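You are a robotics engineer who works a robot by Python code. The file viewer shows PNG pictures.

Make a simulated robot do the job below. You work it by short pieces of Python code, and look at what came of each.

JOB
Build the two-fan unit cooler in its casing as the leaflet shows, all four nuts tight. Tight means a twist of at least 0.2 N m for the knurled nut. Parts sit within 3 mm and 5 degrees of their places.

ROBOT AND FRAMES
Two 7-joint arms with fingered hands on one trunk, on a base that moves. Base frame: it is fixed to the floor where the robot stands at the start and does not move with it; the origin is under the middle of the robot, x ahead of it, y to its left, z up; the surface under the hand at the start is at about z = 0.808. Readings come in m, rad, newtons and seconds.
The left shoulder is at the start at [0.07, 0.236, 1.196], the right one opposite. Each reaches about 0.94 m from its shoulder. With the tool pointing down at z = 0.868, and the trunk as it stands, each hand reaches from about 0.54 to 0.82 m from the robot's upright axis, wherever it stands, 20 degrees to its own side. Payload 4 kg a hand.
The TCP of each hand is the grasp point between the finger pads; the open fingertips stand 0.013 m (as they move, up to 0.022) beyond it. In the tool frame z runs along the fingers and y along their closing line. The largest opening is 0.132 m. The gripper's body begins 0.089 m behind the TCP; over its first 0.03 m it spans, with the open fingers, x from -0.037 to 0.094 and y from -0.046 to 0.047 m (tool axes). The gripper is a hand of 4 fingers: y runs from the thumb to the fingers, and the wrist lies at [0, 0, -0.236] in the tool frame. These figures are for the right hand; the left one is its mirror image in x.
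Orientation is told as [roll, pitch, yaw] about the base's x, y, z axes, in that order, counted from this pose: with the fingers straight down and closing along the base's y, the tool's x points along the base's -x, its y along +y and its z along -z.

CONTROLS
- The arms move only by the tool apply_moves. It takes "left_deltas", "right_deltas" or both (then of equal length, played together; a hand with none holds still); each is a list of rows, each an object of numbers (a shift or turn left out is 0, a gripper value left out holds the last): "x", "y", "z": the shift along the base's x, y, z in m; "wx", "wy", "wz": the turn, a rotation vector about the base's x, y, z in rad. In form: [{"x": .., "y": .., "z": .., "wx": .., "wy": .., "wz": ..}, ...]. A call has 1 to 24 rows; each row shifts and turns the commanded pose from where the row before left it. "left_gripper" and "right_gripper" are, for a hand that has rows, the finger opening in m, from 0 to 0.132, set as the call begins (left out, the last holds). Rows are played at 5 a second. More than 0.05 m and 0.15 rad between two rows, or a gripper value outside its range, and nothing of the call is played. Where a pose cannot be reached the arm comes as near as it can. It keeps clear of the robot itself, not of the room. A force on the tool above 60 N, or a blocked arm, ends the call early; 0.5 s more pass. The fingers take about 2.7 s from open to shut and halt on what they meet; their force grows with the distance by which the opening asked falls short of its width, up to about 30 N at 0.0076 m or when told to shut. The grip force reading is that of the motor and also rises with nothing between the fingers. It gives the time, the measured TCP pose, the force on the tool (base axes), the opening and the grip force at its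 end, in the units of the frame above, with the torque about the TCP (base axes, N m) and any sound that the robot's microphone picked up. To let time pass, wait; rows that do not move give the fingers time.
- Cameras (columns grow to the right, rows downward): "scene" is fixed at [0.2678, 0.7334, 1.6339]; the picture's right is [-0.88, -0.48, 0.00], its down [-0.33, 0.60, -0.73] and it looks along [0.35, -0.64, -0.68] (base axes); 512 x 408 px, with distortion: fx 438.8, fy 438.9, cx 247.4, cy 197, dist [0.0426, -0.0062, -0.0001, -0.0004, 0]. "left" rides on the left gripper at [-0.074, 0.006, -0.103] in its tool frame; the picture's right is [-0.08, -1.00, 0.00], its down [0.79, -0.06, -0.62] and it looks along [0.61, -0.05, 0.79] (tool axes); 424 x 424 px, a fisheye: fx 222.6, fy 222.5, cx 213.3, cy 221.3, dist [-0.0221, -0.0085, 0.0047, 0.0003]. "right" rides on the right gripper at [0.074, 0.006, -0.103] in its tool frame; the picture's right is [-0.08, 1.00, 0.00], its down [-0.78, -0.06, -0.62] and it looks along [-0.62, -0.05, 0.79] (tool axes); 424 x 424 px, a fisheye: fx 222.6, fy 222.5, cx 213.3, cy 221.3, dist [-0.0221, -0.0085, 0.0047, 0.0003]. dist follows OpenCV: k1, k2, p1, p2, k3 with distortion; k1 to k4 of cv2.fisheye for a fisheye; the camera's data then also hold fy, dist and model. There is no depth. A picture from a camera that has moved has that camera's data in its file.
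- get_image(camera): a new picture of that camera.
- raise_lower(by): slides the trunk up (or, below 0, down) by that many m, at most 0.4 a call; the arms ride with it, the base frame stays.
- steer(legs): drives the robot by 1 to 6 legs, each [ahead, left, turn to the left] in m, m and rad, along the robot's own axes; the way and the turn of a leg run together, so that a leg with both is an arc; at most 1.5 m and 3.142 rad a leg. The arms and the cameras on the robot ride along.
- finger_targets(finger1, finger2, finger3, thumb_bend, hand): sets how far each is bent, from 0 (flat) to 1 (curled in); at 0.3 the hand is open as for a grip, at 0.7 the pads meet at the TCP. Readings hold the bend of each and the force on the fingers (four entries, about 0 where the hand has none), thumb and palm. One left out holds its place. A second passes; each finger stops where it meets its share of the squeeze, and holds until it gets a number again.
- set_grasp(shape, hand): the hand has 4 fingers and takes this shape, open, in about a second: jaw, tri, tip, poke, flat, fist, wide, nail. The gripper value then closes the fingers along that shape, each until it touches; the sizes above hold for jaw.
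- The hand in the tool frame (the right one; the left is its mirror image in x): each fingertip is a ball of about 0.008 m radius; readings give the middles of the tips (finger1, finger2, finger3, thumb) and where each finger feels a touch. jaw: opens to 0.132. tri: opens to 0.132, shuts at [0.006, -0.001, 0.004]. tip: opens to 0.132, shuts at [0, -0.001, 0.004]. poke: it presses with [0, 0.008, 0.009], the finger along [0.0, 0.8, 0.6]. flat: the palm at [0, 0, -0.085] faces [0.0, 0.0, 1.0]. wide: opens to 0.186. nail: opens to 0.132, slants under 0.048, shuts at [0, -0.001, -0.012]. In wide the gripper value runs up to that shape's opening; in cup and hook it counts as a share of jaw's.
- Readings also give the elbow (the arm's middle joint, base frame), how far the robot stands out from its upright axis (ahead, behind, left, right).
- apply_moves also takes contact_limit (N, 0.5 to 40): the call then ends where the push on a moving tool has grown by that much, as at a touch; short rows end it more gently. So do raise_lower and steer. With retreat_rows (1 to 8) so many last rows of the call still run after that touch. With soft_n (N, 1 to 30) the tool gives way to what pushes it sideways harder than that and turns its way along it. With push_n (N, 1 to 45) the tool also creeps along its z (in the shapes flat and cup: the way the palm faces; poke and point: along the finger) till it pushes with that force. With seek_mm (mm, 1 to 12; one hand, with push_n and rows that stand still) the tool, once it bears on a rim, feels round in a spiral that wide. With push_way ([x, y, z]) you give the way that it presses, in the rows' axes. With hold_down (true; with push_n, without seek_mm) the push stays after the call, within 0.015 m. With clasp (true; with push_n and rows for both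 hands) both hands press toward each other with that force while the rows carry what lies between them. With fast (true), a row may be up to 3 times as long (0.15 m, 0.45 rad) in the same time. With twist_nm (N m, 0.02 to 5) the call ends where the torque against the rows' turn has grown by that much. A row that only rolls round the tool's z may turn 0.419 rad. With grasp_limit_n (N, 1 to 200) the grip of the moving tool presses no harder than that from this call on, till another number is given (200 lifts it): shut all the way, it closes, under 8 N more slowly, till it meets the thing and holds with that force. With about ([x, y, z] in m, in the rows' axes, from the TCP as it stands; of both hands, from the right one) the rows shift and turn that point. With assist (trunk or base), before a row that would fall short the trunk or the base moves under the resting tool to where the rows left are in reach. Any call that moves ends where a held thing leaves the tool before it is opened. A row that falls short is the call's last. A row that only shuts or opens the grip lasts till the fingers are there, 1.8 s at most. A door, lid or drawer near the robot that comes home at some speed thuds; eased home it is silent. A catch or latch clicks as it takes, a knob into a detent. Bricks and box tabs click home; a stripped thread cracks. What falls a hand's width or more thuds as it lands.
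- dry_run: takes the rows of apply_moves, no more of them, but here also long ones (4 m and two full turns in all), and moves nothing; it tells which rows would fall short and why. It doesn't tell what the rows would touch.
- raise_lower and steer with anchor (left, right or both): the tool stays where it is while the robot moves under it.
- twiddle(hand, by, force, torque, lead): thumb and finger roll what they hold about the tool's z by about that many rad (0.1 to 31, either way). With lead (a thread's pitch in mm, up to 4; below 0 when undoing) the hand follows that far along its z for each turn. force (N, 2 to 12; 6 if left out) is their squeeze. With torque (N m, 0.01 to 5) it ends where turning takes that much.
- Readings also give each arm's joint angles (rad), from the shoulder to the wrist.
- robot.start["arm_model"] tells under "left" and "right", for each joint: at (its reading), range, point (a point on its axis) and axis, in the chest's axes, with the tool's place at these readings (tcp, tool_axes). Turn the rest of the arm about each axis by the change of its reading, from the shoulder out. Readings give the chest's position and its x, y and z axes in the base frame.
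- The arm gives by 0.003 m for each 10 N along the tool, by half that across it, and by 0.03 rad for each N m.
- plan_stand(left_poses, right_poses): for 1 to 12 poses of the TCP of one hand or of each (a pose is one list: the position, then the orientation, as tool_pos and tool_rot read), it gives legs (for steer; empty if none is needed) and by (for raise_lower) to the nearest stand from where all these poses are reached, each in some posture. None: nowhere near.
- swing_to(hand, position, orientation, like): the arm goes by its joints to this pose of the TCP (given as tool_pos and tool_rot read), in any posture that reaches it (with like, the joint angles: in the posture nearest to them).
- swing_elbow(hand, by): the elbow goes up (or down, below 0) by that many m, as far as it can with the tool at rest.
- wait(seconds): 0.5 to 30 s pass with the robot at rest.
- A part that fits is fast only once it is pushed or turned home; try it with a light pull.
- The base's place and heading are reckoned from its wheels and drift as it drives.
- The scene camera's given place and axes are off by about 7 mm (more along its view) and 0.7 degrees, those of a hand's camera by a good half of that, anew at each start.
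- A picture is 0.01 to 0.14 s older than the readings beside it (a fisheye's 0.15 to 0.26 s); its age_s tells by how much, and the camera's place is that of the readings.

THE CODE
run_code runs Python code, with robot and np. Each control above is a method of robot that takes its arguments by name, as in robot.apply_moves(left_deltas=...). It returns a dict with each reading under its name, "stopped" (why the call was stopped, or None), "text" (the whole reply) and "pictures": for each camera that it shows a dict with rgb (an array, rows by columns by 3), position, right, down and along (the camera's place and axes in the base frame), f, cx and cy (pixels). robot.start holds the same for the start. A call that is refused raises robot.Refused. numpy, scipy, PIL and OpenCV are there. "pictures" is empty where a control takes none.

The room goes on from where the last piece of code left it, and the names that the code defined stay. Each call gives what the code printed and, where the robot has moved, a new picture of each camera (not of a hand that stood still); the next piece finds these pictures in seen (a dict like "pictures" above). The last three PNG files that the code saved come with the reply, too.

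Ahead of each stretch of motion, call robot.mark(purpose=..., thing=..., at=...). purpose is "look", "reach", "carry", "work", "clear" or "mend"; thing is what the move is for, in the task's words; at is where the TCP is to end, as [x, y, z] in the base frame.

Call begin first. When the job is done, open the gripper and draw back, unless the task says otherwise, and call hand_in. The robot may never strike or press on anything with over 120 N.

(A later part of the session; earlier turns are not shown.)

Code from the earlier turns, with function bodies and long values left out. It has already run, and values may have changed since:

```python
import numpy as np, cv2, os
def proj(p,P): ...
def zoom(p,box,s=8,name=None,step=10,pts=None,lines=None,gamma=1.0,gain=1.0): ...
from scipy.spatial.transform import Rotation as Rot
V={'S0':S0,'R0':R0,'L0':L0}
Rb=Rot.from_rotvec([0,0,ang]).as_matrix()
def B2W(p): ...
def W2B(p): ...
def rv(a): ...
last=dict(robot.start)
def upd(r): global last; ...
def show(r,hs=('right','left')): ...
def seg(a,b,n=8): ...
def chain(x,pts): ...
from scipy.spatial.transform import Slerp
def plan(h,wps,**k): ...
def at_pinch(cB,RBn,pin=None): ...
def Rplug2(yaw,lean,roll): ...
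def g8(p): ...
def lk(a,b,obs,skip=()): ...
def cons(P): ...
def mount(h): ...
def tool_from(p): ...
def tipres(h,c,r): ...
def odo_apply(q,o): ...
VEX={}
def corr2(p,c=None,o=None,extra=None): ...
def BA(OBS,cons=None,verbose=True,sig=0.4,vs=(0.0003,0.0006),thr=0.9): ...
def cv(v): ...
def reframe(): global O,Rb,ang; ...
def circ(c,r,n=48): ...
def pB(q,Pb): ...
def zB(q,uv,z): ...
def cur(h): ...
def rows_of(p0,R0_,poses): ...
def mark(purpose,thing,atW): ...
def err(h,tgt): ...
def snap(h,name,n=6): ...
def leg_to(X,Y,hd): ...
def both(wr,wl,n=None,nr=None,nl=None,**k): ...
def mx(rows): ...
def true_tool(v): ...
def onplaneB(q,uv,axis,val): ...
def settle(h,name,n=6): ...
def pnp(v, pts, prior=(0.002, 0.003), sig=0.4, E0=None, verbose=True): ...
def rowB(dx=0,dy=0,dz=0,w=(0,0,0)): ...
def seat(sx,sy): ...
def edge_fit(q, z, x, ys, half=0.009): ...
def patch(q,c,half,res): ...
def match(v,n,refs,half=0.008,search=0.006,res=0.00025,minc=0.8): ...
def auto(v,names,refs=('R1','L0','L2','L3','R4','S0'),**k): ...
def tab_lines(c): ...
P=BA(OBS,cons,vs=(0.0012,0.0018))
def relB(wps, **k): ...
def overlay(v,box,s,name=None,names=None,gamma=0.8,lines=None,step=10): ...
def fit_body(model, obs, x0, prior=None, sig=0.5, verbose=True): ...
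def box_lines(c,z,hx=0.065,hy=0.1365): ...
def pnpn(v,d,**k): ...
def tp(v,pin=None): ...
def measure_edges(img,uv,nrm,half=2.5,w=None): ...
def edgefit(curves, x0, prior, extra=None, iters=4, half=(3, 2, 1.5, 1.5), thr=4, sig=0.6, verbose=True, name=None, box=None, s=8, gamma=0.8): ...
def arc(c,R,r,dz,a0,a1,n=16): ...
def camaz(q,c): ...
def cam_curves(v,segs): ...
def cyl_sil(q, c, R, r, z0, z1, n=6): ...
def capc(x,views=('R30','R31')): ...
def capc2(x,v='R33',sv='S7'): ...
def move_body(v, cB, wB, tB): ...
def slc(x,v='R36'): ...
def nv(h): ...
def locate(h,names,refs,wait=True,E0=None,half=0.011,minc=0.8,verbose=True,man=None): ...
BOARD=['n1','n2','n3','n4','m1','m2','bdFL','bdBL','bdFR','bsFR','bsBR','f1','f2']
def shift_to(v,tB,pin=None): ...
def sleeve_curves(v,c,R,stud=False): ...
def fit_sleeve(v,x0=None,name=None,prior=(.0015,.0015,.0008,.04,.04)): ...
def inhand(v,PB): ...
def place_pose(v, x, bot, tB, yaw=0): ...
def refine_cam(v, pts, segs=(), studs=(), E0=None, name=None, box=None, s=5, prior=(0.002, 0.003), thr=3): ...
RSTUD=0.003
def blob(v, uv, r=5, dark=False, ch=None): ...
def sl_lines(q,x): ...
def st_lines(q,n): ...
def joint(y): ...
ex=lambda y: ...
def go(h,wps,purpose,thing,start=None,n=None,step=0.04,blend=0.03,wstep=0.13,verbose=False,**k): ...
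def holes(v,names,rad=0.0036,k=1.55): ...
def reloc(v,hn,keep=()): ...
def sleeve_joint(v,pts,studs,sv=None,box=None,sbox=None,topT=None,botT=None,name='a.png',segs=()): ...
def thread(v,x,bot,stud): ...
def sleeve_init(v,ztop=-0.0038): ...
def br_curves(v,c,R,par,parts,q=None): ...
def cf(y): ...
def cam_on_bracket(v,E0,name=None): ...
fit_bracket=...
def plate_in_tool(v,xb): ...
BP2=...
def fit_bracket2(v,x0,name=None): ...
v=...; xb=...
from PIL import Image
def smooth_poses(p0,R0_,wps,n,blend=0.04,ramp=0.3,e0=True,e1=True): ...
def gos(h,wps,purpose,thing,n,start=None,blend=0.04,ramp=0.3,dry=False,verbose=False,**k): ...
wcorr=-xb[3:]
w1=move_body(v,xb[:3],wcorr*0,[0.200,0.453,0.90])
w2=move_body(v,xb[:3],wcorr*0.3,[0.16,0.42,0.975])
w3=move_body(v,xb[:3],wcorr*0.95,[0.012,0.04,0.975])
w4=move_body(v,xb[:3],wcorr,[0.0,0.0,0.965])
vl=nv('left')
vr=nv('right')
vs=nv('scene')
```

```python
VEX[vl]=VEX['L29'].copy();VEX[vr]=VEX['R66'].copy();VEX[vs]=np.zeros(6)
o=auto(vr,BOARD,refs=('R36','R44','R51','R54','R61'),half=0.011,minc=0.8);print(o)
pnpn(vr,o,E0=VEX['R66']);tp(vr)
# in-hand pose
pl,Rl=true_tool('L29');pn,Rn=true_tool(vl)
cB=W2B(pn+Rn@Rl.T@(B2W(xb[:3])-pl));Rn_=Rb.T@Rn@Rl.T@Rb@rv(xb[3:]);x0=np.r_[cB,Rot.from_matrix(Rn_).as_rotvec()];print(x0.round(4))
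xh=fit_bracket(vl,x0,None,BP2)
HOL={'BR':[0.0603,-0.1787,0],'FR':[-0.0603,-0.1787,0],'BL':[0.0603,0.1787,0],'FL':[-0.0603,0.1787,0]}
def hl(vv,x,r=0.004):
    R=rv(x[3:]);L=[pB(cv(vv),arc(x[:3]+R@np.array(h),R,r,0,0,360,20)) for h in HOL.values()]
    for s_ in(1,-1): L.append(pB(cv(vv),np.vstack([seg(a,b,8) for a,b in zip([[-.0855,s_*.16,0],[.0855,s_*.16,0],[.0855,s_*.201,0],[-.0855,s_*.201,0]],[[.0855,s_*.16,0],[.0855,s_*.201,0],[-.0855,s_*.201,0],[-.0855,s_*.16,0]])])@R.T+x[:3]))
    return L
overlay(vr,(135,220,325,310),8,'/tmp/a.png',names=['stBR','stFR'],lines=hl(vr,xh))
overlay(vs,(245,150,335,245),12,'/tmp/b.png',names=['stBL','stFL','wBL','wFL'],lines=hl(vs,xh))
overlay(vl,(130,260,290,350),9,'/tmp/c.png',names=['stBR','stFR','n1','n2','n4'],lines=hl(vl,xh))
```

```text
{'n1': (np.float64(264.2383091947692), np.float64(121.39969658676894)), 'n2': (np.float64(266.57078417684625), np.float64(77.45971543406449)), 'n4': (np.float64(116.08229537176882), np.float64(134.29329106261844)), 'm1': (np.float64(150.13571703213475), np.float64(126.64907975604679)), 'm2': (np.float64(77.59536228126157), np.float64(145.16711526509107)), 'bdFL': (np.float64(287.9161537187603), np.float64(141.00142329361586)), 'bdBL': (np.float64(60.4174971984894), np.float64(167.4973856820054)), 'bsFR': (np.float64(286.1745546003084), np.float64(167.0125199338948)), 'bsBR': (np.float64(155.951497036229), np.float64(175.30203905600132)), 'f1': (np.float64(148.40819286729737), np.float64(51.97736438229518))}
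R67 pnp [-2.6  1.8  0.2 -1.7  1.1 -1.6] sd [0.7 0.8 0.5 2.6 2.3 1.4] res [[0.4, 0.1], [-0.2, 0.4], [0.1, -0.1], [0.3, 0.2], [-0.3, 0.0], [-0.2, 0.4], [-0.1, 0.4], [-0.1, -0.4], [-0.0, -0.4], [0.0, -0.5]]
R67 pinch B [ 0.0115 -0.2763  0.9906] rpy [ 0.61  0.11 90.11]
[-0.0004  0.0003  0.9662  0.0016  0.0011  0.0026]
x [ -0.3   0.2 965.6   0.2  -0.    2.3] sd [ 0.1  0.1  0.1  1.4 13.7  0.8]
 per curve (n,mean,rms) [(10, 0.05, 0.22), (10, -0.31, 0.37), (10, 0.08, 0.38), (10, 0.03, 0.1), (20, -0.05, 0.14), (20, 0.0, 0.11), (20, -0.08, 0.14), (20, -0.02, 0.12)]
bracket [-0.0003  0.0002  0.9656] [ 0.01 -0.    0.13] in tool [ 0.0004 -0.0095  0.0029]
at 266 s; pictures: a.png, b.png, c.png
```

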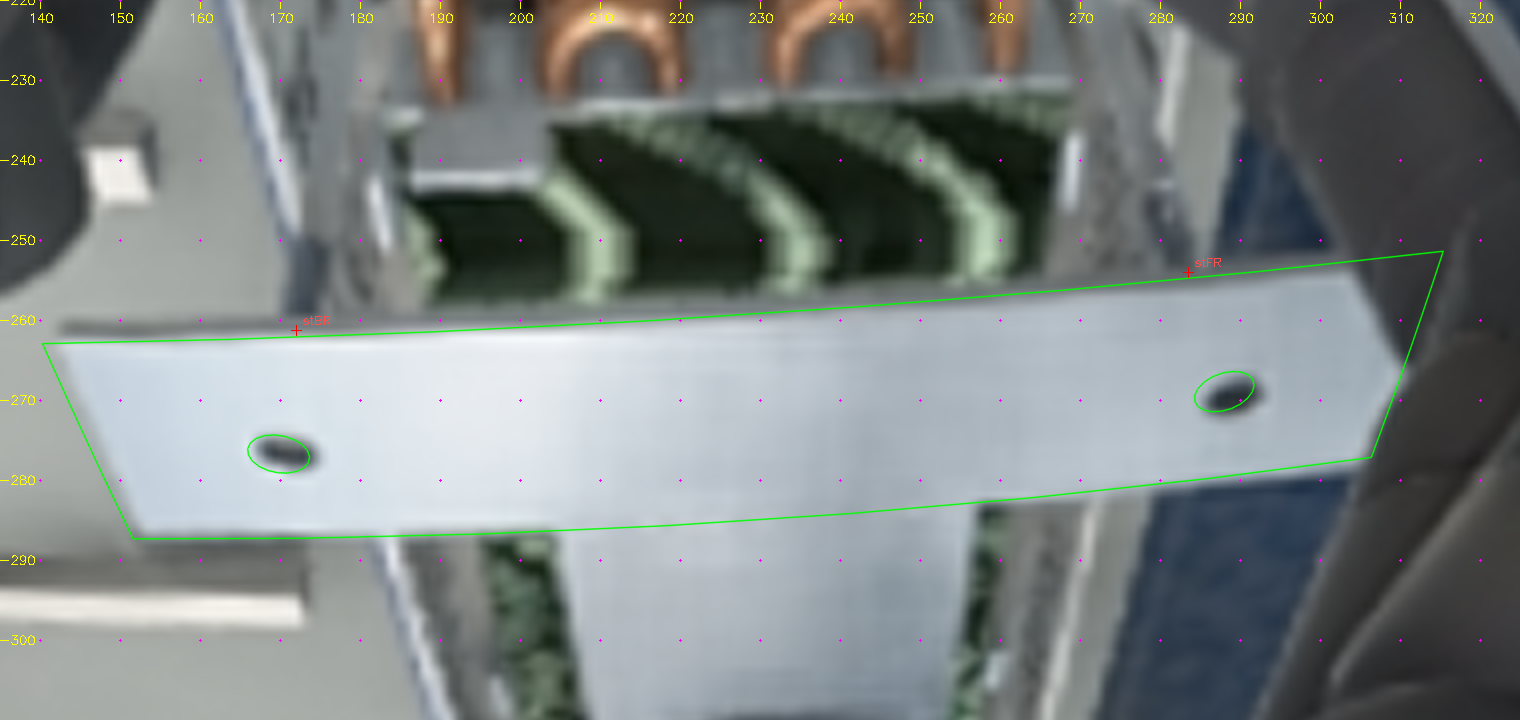

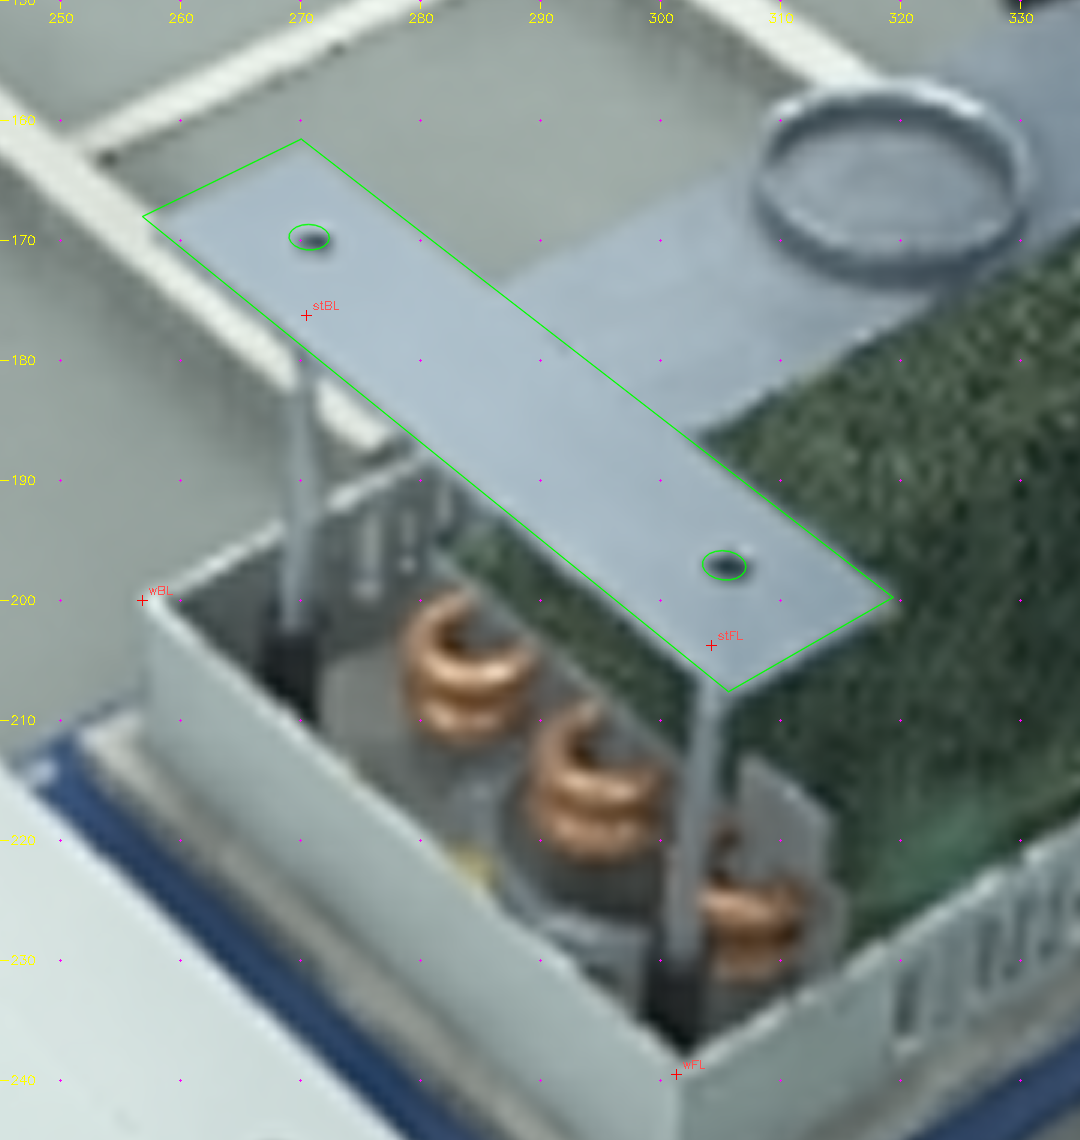

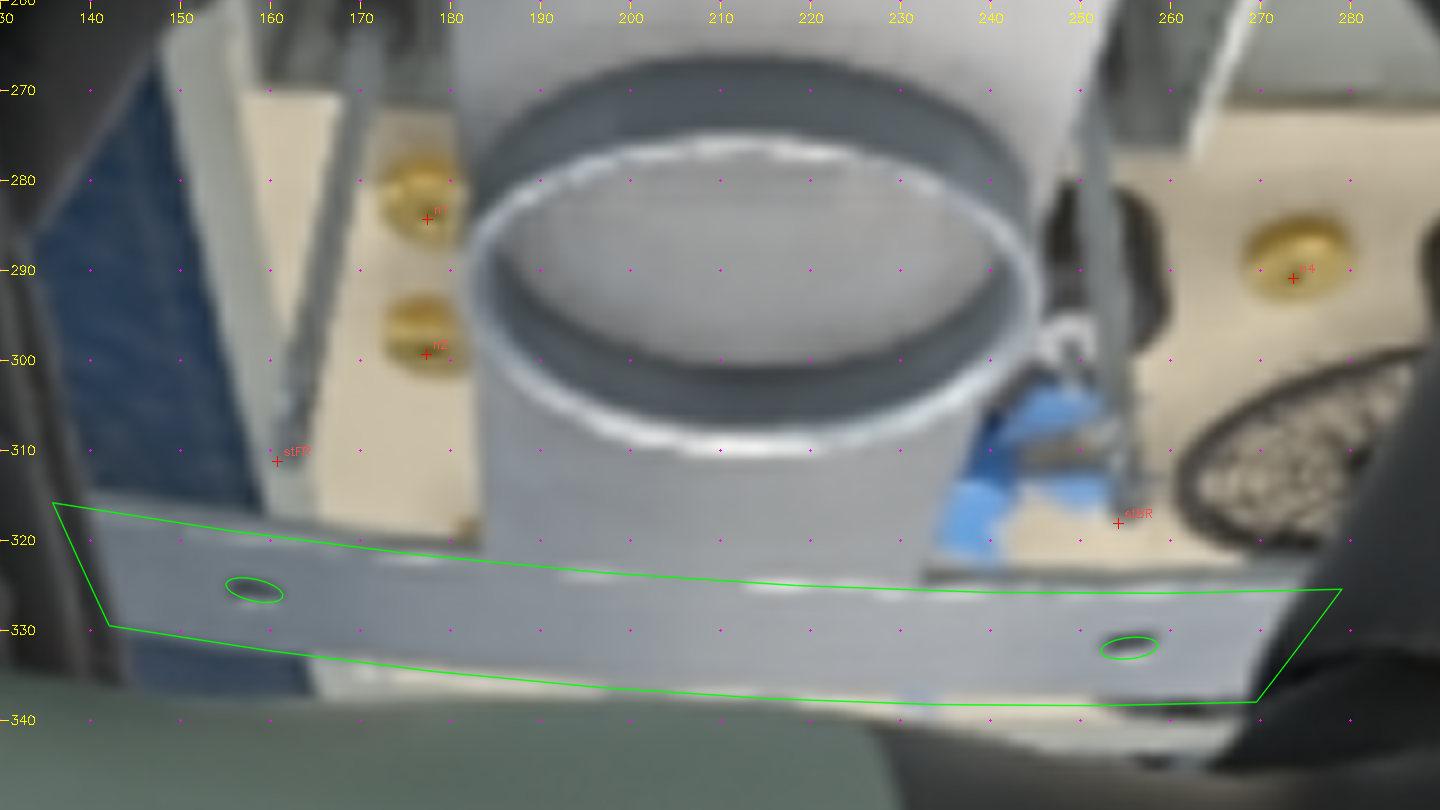

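```python
print(RSTUD)
for k in ['stBL','stBR','stFL','stFR','wBL','wBR','wFL','wFR']: print(k,W2B(P[k]).round(4))
# right cam: R66 shows the stud tops from the same pose
print(np.abs(V['R66']['position']-V[vr]['position']).max())
VEX['R66']=VEX[vr].copy()
def stl(vv,names,z0=0.87,z1=0.9446):
    q=cv(vv);L=[]
    for n in names:
        c=W2B(P[n]);c[2]=0;L+=[pB(q,l) for l in cyl_sil(q,c,np.eye(3),RSTUD,z0,z1,10)]+[pB(q,circ([c[0],c[1],z1],RSTUD,16))]
    return L
a=overlay('R66',(160,205,200,275),12,None,names=['stBR'],lines=stl('R66',['stBR']),gamma=0.7)
b=overlay('R66',(260,205,300,275),12,None,names=['stFR'],lines=stl('R66',['stFR']),gamma=0.7)
a0=zoom(V['R66'],(160,205,200,275),12,gamma=0.7);b0=zoom(V['R66'],(260,205,300,275),12,gamma=0.7)
Image.fromarray(np.hstack([a,a0,b,b0])).save('/tmp/a.png')
overlay(vs,(245,160,325,245),12,'/tmp/b.png',names=['stBL','stFL','wBL','wFL'],lines=stl(vs,['stBL','stFL']))
```

```text
0.003
stBL [0.0601 0.1785 0.9447]
stBR [ 0.0604 -0.1789  0.9447]
stFL [-0.0603  0.1788  0.9444]
stFR [-0.0603 -0.1787  0.9443]
wBL [0.084  0.2002 0.8603]
wBR [ 0.0846 -0.2     0.8603]
wFL [-0.0847  0.2006  0.8605]
wFR [-0.0838 -0.1997  0.8601]
0.0022999999999999687
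at 266 s; pictures: a.png, b.png
```

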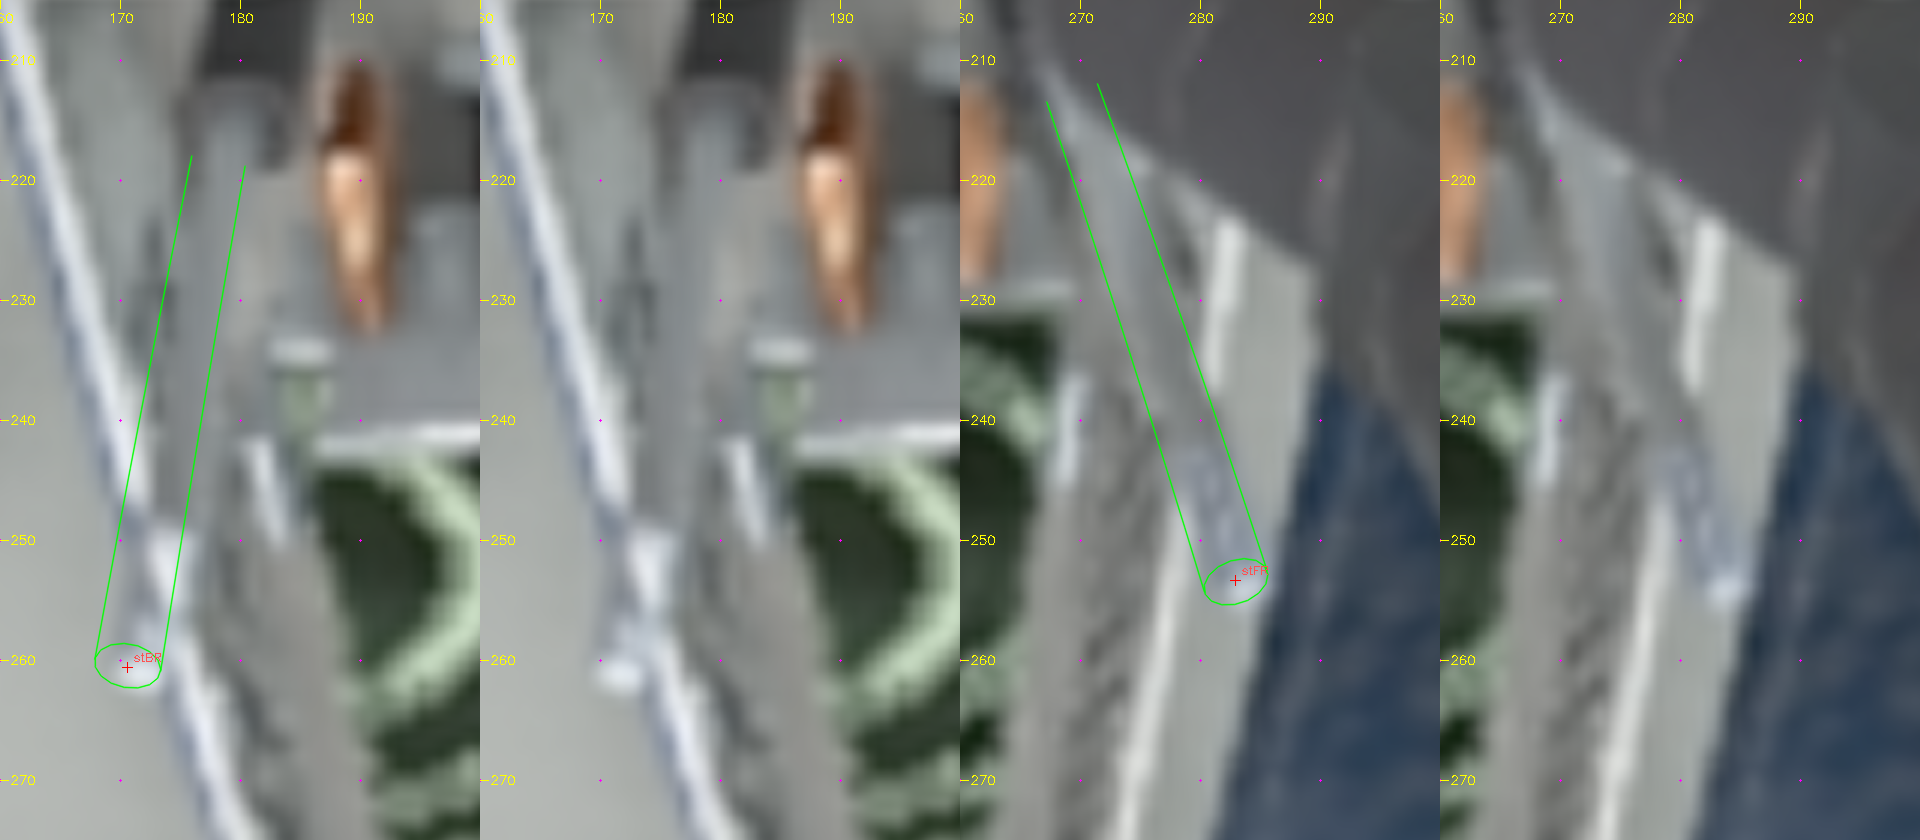

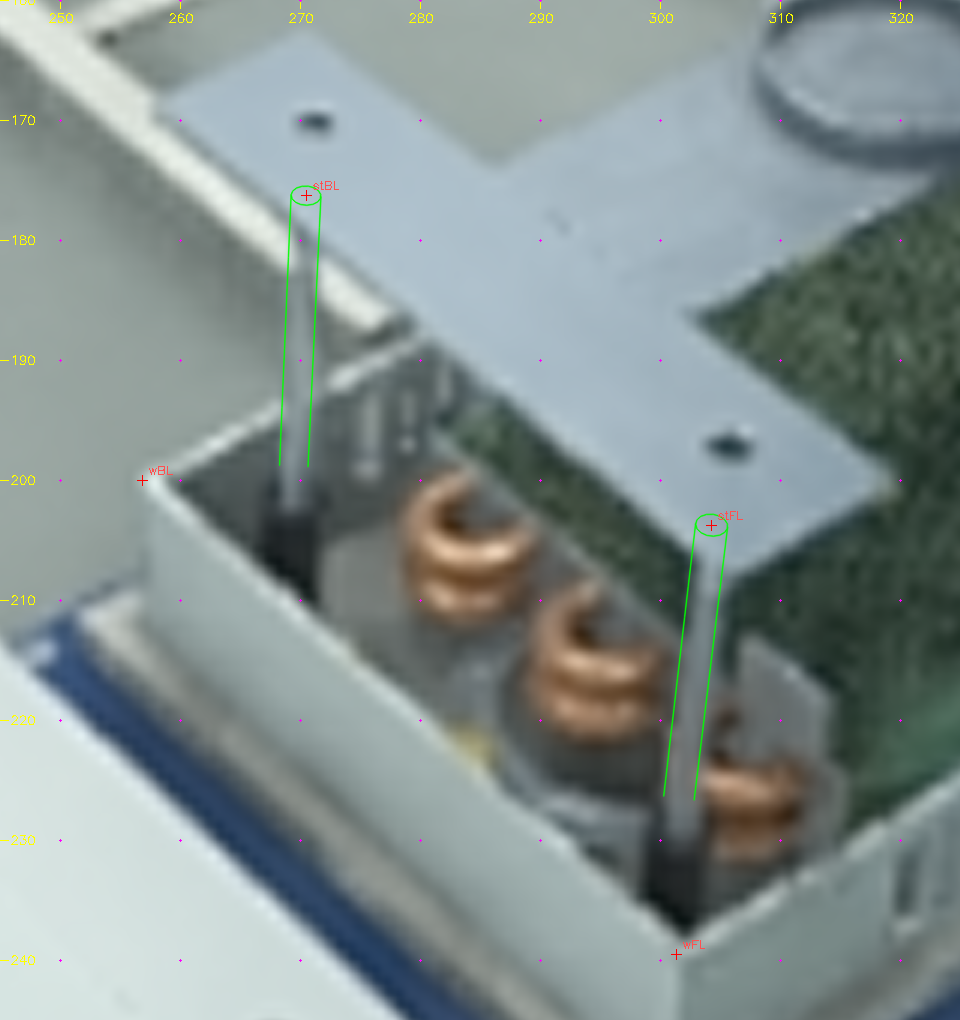

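```python
o66=auto('R66',BOARD,refs=('R36','R44','R51','R54','R61'),half=0.011,minc=0.8)
d=np.array([np.array(o[k])-o66[k] for k in o if k in o66]);print(d.round(2).tolist(),np.median(d,0))
tB=blob('R66',(171.7,261.2),2.6);tF=blob('R66',(283.8,254.1),2.4);print(tB,tF)
sh=np.median(d,0)
o2=dict(o);o2['stBR']=tuple(np.array([171.7,261.2])+sh);o2['stFR']=tuple(np.array([283.8,254.1])+sh)
pnpn(vr,o2,E0=VEX[vr].copy());tp(vr)
WALL=[([0.0845,y0,0.8605],[0.0845,y1,0.8605]) for y0,y1 in[(-0.10,0.0),(0.0,0.14)]]
ol={'n1':blob(vl,(177.3,283.5),2.2,True),'n2':blob(vl,(177.4,298.6),2.2,True),'n4':blob(vl,(274.2,290.3),2.2,True)};print(ol)
ol={'n1':(177.4,283.6),'n2':(177.5,298.8),'n4':(274.2,290.3)}
refine_cam(vl,ol,segs=(),studs=[('stFR',0.875,0.94),('stBR',0.90,0.94)],E0=VEX['L29'],name='/tmp/a.png',box=(140,250,290,335),s=10)
xh=fit_bracket(vl,xh,None,BP2)
```

```text
[[-0.25, 0.86], [-0.02, 0.71], [0.04, 0.9], [-0.05, 0.94], [-0.04, 0.9], [-0.08, 0.67], [0.11, 0.63], [-0.06, 0.37], [0.11, 0.89], [-0.2, 0.9]] [-0.0421  0.8759]
(np.float64(171.94), np.float64(260.99)) (np.float64(283.78), np.float64(254.25))
R67 pnp [-3.   2.3 -0.5 -3.1 -0.5 -2.1] sd [0.6 0.7 0.4 2.4 2.  1.4] res [[0.5, 0.2], [-0.1, 0.3], [0.0, 0.0], [0.1, 0.3], [-0.4, 0.1], [0.1, 0.6], [-0.1, 0.5], [0.1, -0.2], [-0.1, -0.3], [-0.1, -0.6], [0.1, -0.4], [-0.2, -0.4]]
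R67 pinch B [ 0.0112 -0.2761  0.9899] rpy [ 0.49  0.15 90.08]
{'n1': (np.float64(177.74), np.float64(283.57)), 'n2': (np.float64(177.6), np.float64(298.96)), 'n4': (np.float64(273.58), np.float64(290.59))}
x [-1.2 -0.6  1.1  4.  -2.   3.7] sd [0.8 0.8 1.2 2.6 2.4 2.5]
 per curve (n,mean,rms) [(10, -0.18, 0.41), (10, 0.08, 0.25), (9, 0.08, 0.54), (10, -0.06, 0.21)]
 pts {'n1': [0.6, 0.1], 'n2': [0.3, 0.0], 'n4': [-0.0, -0.0]}
L30 pinch B [-0.0107 -0.001   0.9649] rpy [ 1.76  0.1  90.17]
x [ -1.9  -0.7 966.1  -0.9  -1.7   3.4] sd [ 0.1  0.1  0.1  1.4 13.7  0.8]
 per curve (n,mean,rms) [(10, 0.05, 0.22), (10, -0.32, 0.38), (10, 0.07, 0.37), (10, 0.04, 0.1), (20, -0.05, 0.14), (20, 0.01, 0.11), (20, -0.09, 0.14), (20, -0.02, 0.12)]
bracket [-0.0019 -0.0007  0.9661] [-0.05 -0.1   0.19] in tool [ 0.0004 -0.0096  0.0029]
at 266 s; pictures: a.png
```

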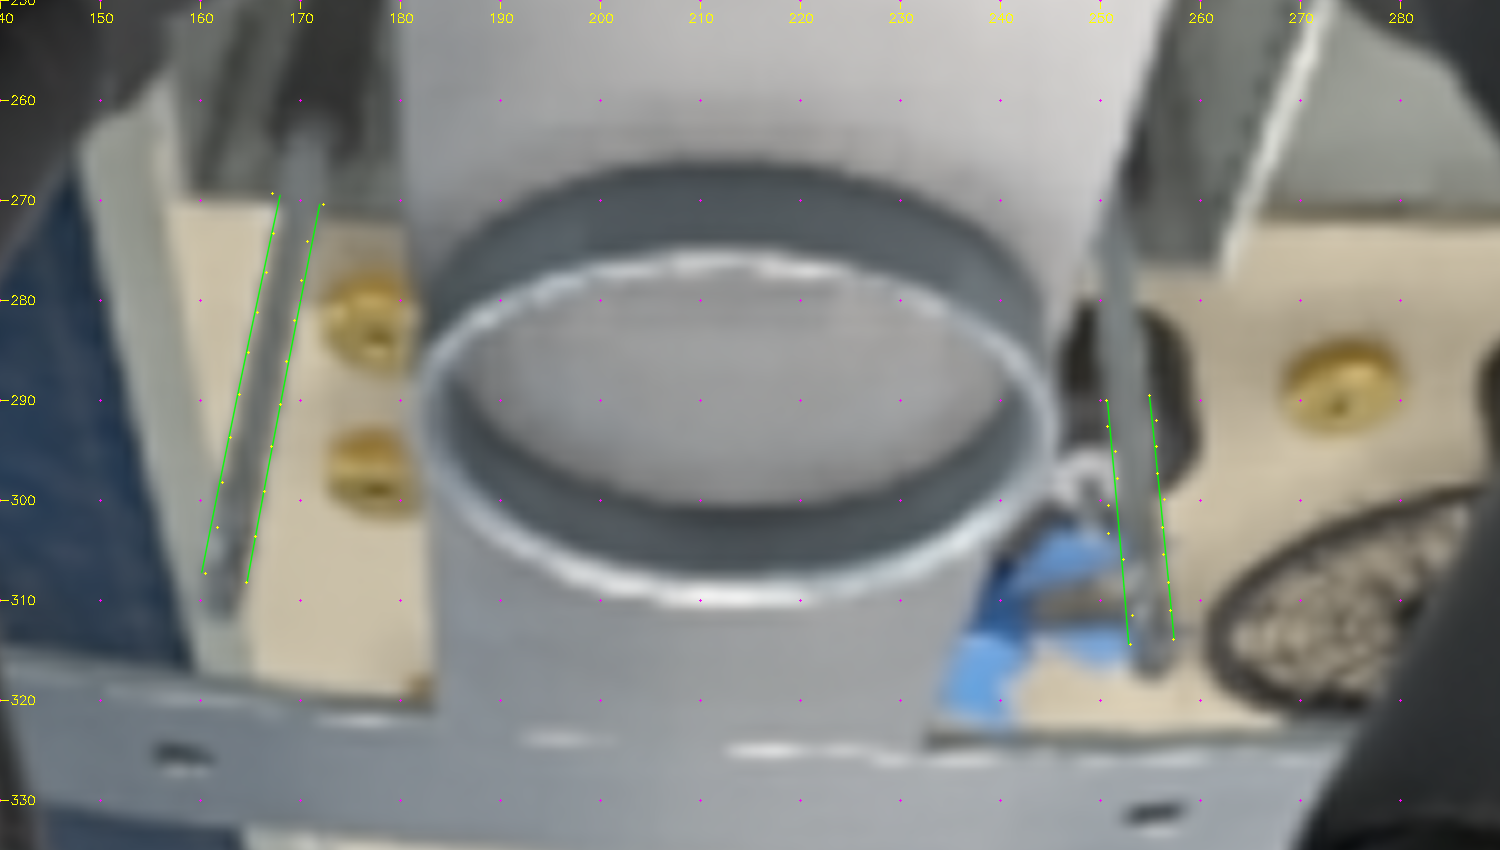

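```python
def scene_tie(vs,z0=0.868,z1=0.925):
    WL=[([0.0845,0.19,0.8605],[0.0845,0.15,0.8605]),([0.075,0.2,0.8605],[-0.075,0.2,0.8605])]
    def cur_(e):
        q=corr2(V[vs],extra=np.r_[e,0,0,0]);out=[]
        for n in('stBL','stFL'):
            c=W2B(P[n]);c[2]=0;out+=[(vs,pB(q,l)) for l in cyl_sil(q,c,np.eye(3),RSTUD,z0,z1,14)]
        return out
    e=edgefit(cur_,np.zeros(3),[0.0007]*3,half=(1.2,1,1),thr=3,sig=0.7);VEX[vs]=np.r_[e,0,0,0]
scene_tie(vs)
obs=[(vr,'BR',blob(vr,(170.4,276.7),6,True)),(vr,'FR',blob(vr,(289,269.6),6,True)),(vl,'FR',blob(vl,(158.2,325.5),4.2,True)),(vl,'BR',blob(vl,(255.4,331.5),4.2,True)),(vs,'BL',blob(vs,(271.2,170.1),3,True)),(vs,'FL',blob(vs,(305.7,197.2),3.3,True))]
print([(a,b,np.round(c,1).tolist()) for a,b,c in obs])
xf=fit_body(HOL,obs,xh,prior=[0.002,0.002,0.002,0.006,0.012,0.006],sig=0.3)
for k,h in HOL.items(): print(k,((xf[:3]+rv(xf[3:])@np.array(h))-W2B(P['st'+k]))*1000)
overlay(vr,(135,235,325,295),9,'/tmp/a.png',names=['stBR','stFR'],lines=hl(vr,xf))
overlay(vs,(245,150,335,215),12,'/tmp/b.png',names=['stBL','stFL','wBL','wFL'],lines=hl(vs,xf))
overlay(vl,(130,300,290,345),10,'/tmp/c.png',names=['stBR','stFR'],lines=hl(vl,xf))
```

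```text
x [0.7 0.1 0. ] sd [0.4 0.7 0.7]
 per curve (n,mean,rms) [(12, -0.18, 0.42), (13, 0.06, 0.36), (14, 0.21, 0.28), (14, -0.03, 0.29)]
[('R67', 'BR', [170.9, 276.6]), ('R67', 'FR', [289.2, 269.6]), ('L30', 'FR', [158.0, 325.5]), ('L30', 'BR', [255.3, 331.4]), ('S15', 'BL', [271.2, 170.3]), ('S15', 'FL', [305.8, 197.4])]
pos [-0.0013 -0.0003  0.9652] deg [-0.2   0.37 -0.03] sd mm [0.3 0.3 0.4] deg [0.13 0.18 0.1 ] 
 res [[-0.2, 0.1], [0.3, 0.0], [0.1, -0.2], [0.1, -0.1], [0.2, -0.1], [0.0, 0.0]]
BR [-1.4905 -0.1337 20.7026]
FR [-1.354  -0.3156 21.8827]
BL [-1.0539 -0.0959 19.5543]
FL [-1.2384 -0.3292 20.61  ]
at 266 s; pictures: a.png, b.png, c.png
```

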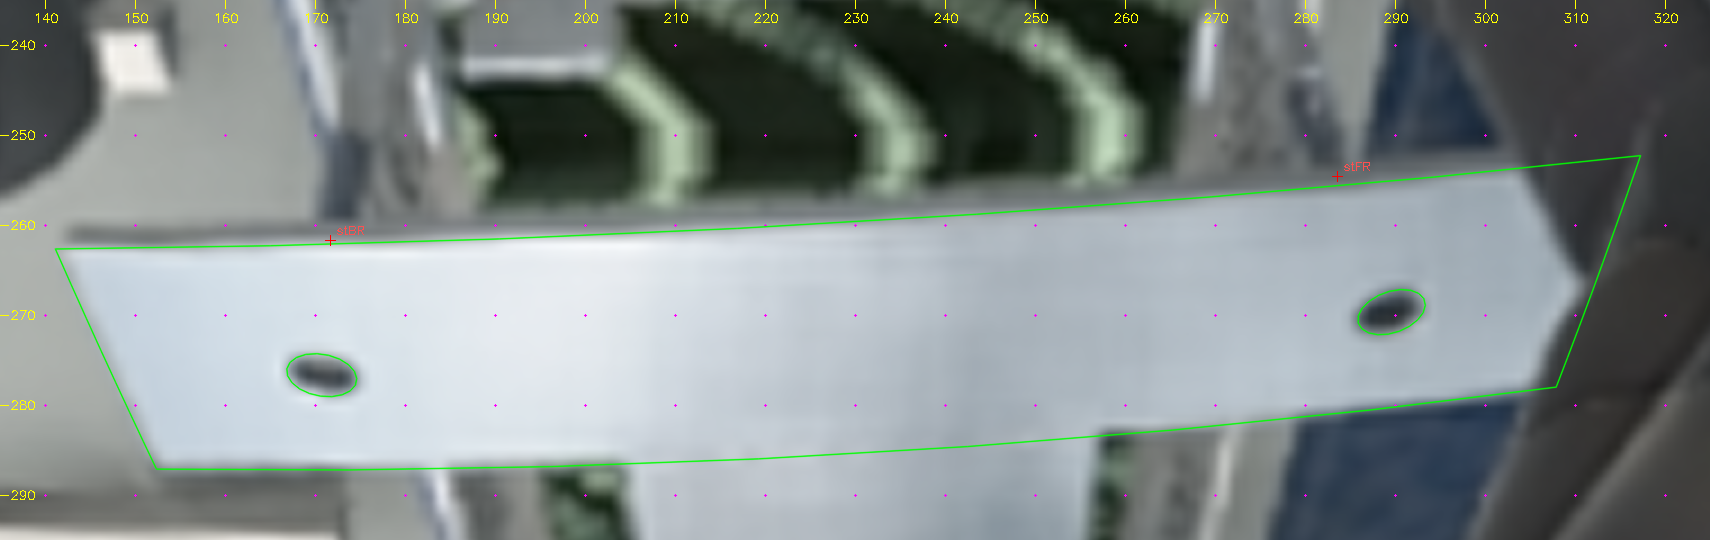

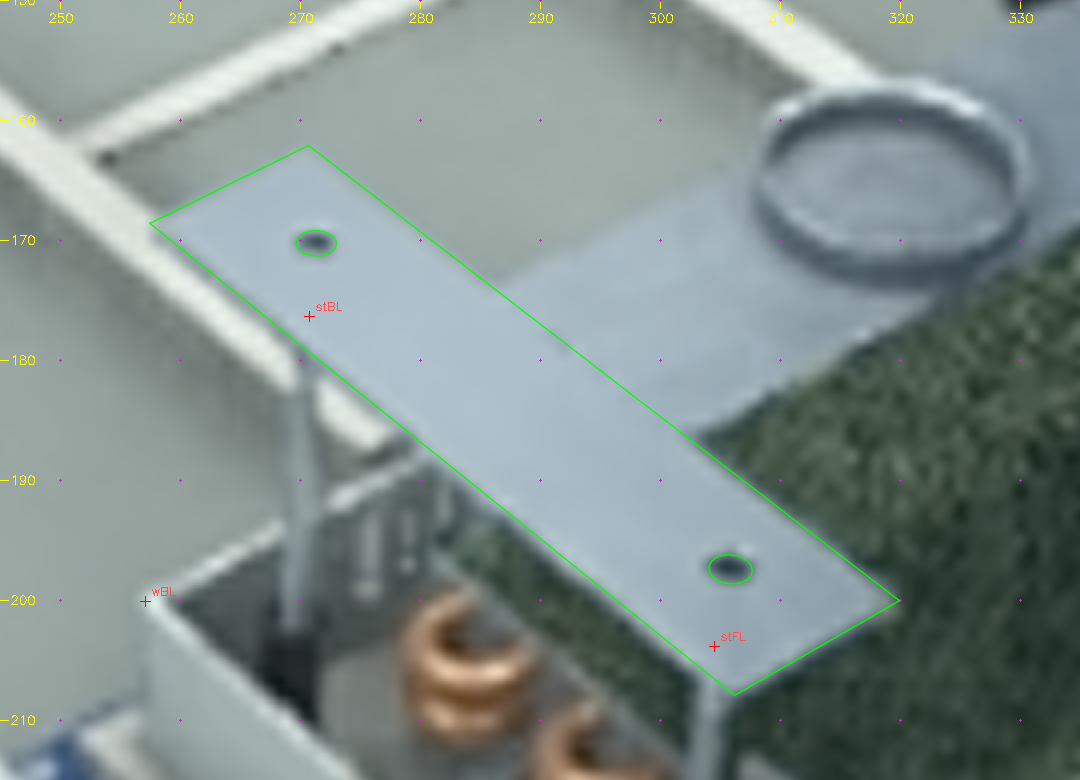

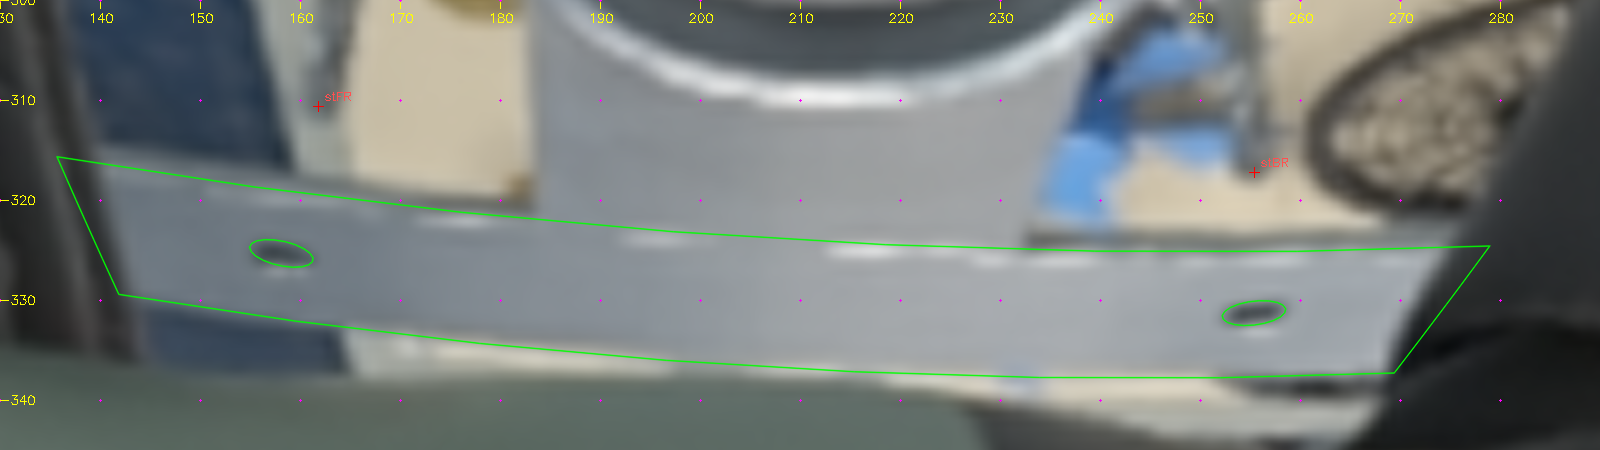

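```python
rows=relB([[0.0013,0.00025,-0.006],[0.0013,0.00025,-0.0145]],n=4,blend=0.002)
mark('carry','bracket',B2W(np.array([-0.0095,0,0.867])))
r=upd(robot.apply_moves(left_deltas=rows));show(r,('left',))
def three(Er,El):
    vl=nv('left');settle('left',vl);vr=nv('right');snap('right',vr);vs=nv('scene');snap('scene',vs)
    VEX[vl]=El.copy();VEX[vr]=Er.copy();VEX[vs]=VEX['S15'].copy();return vl,vr,vs
vl0,vr0,vs0=vl,vr,vs;or0=dict(o2)
vl,vr,vs=three(VEX[vr0],VEX[vl0]);print(vl,vr,vs)
def tie_right(vr):
    o=auto(vr,BOARD,refs=('R67',),half=0.011,minc=0.8)
    sh=np.median([np.array(o[k])-or0[k] for k in o if k in or0],0);print('shift',sh.round(2))
    for k in('stBR','stFR'): o[k]=tuple(np.array(or0[k])+sh)
    pnpn(vr,o,E0=VEX['R67'].copy(),verbose=False)
tie_right(vr)
def nutpts(vl): return {n:blob(vl,proj(cv(vl),P[n])[0],2.2,True) for n in('n1','n2','n4')}
xg=xf.copy();xg[:3]+=[0.0013,0.00025,-0.0145]
overlay(vr,(135,220,325,295),9,'/tmp/a.png',names=['stBR','stFR'],lines=hl(vr,xg))
overlay(vs,(245,150,335,225),12,'/tmp/b.png',names=['stBL','stFL','wBL','wFL'],lines=hl(vs,xg))
overlay(vl,(130,260,290,345),10,'/tmp/c.png',names=['stBR','stFR','n1','n2','n4'],lines=hl(vl,xg)+stl(vl,['stBR','stFR']))
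```

```text
t 267.5 stopped: None
  left B [-0.0081  0.0005  0.9528] rpyB [ 1.73  0.43 89.91] F [-0.1, 0.1, -4.5] T [0.0, 0.02, 0.03] open 0.0504 gf 12.4
     q [1.826, 0.045, -1.89, 1.766, -1.211, 0.218, 0.037] bend [0.6, 0.6, 0.6, 0.49] ff [3.9, 4.8, 4.0, 0.0, 12.7, 0.0]
  | left_touch: [[-0.0229, 0.0197, 0.0052], [-0.0004, 0.0187, 0.0052], [0.0228, 0.0182, 0.0042], [-0.0003, -0.0384, 0.0038]] | left joints allow a turn about the tool's z of: [3.316, -2.967]
L31 R68 S16
shift [ 0.   -0.07]
at 268 s; pictures: scene, left, a.png, b.png, c.png
```

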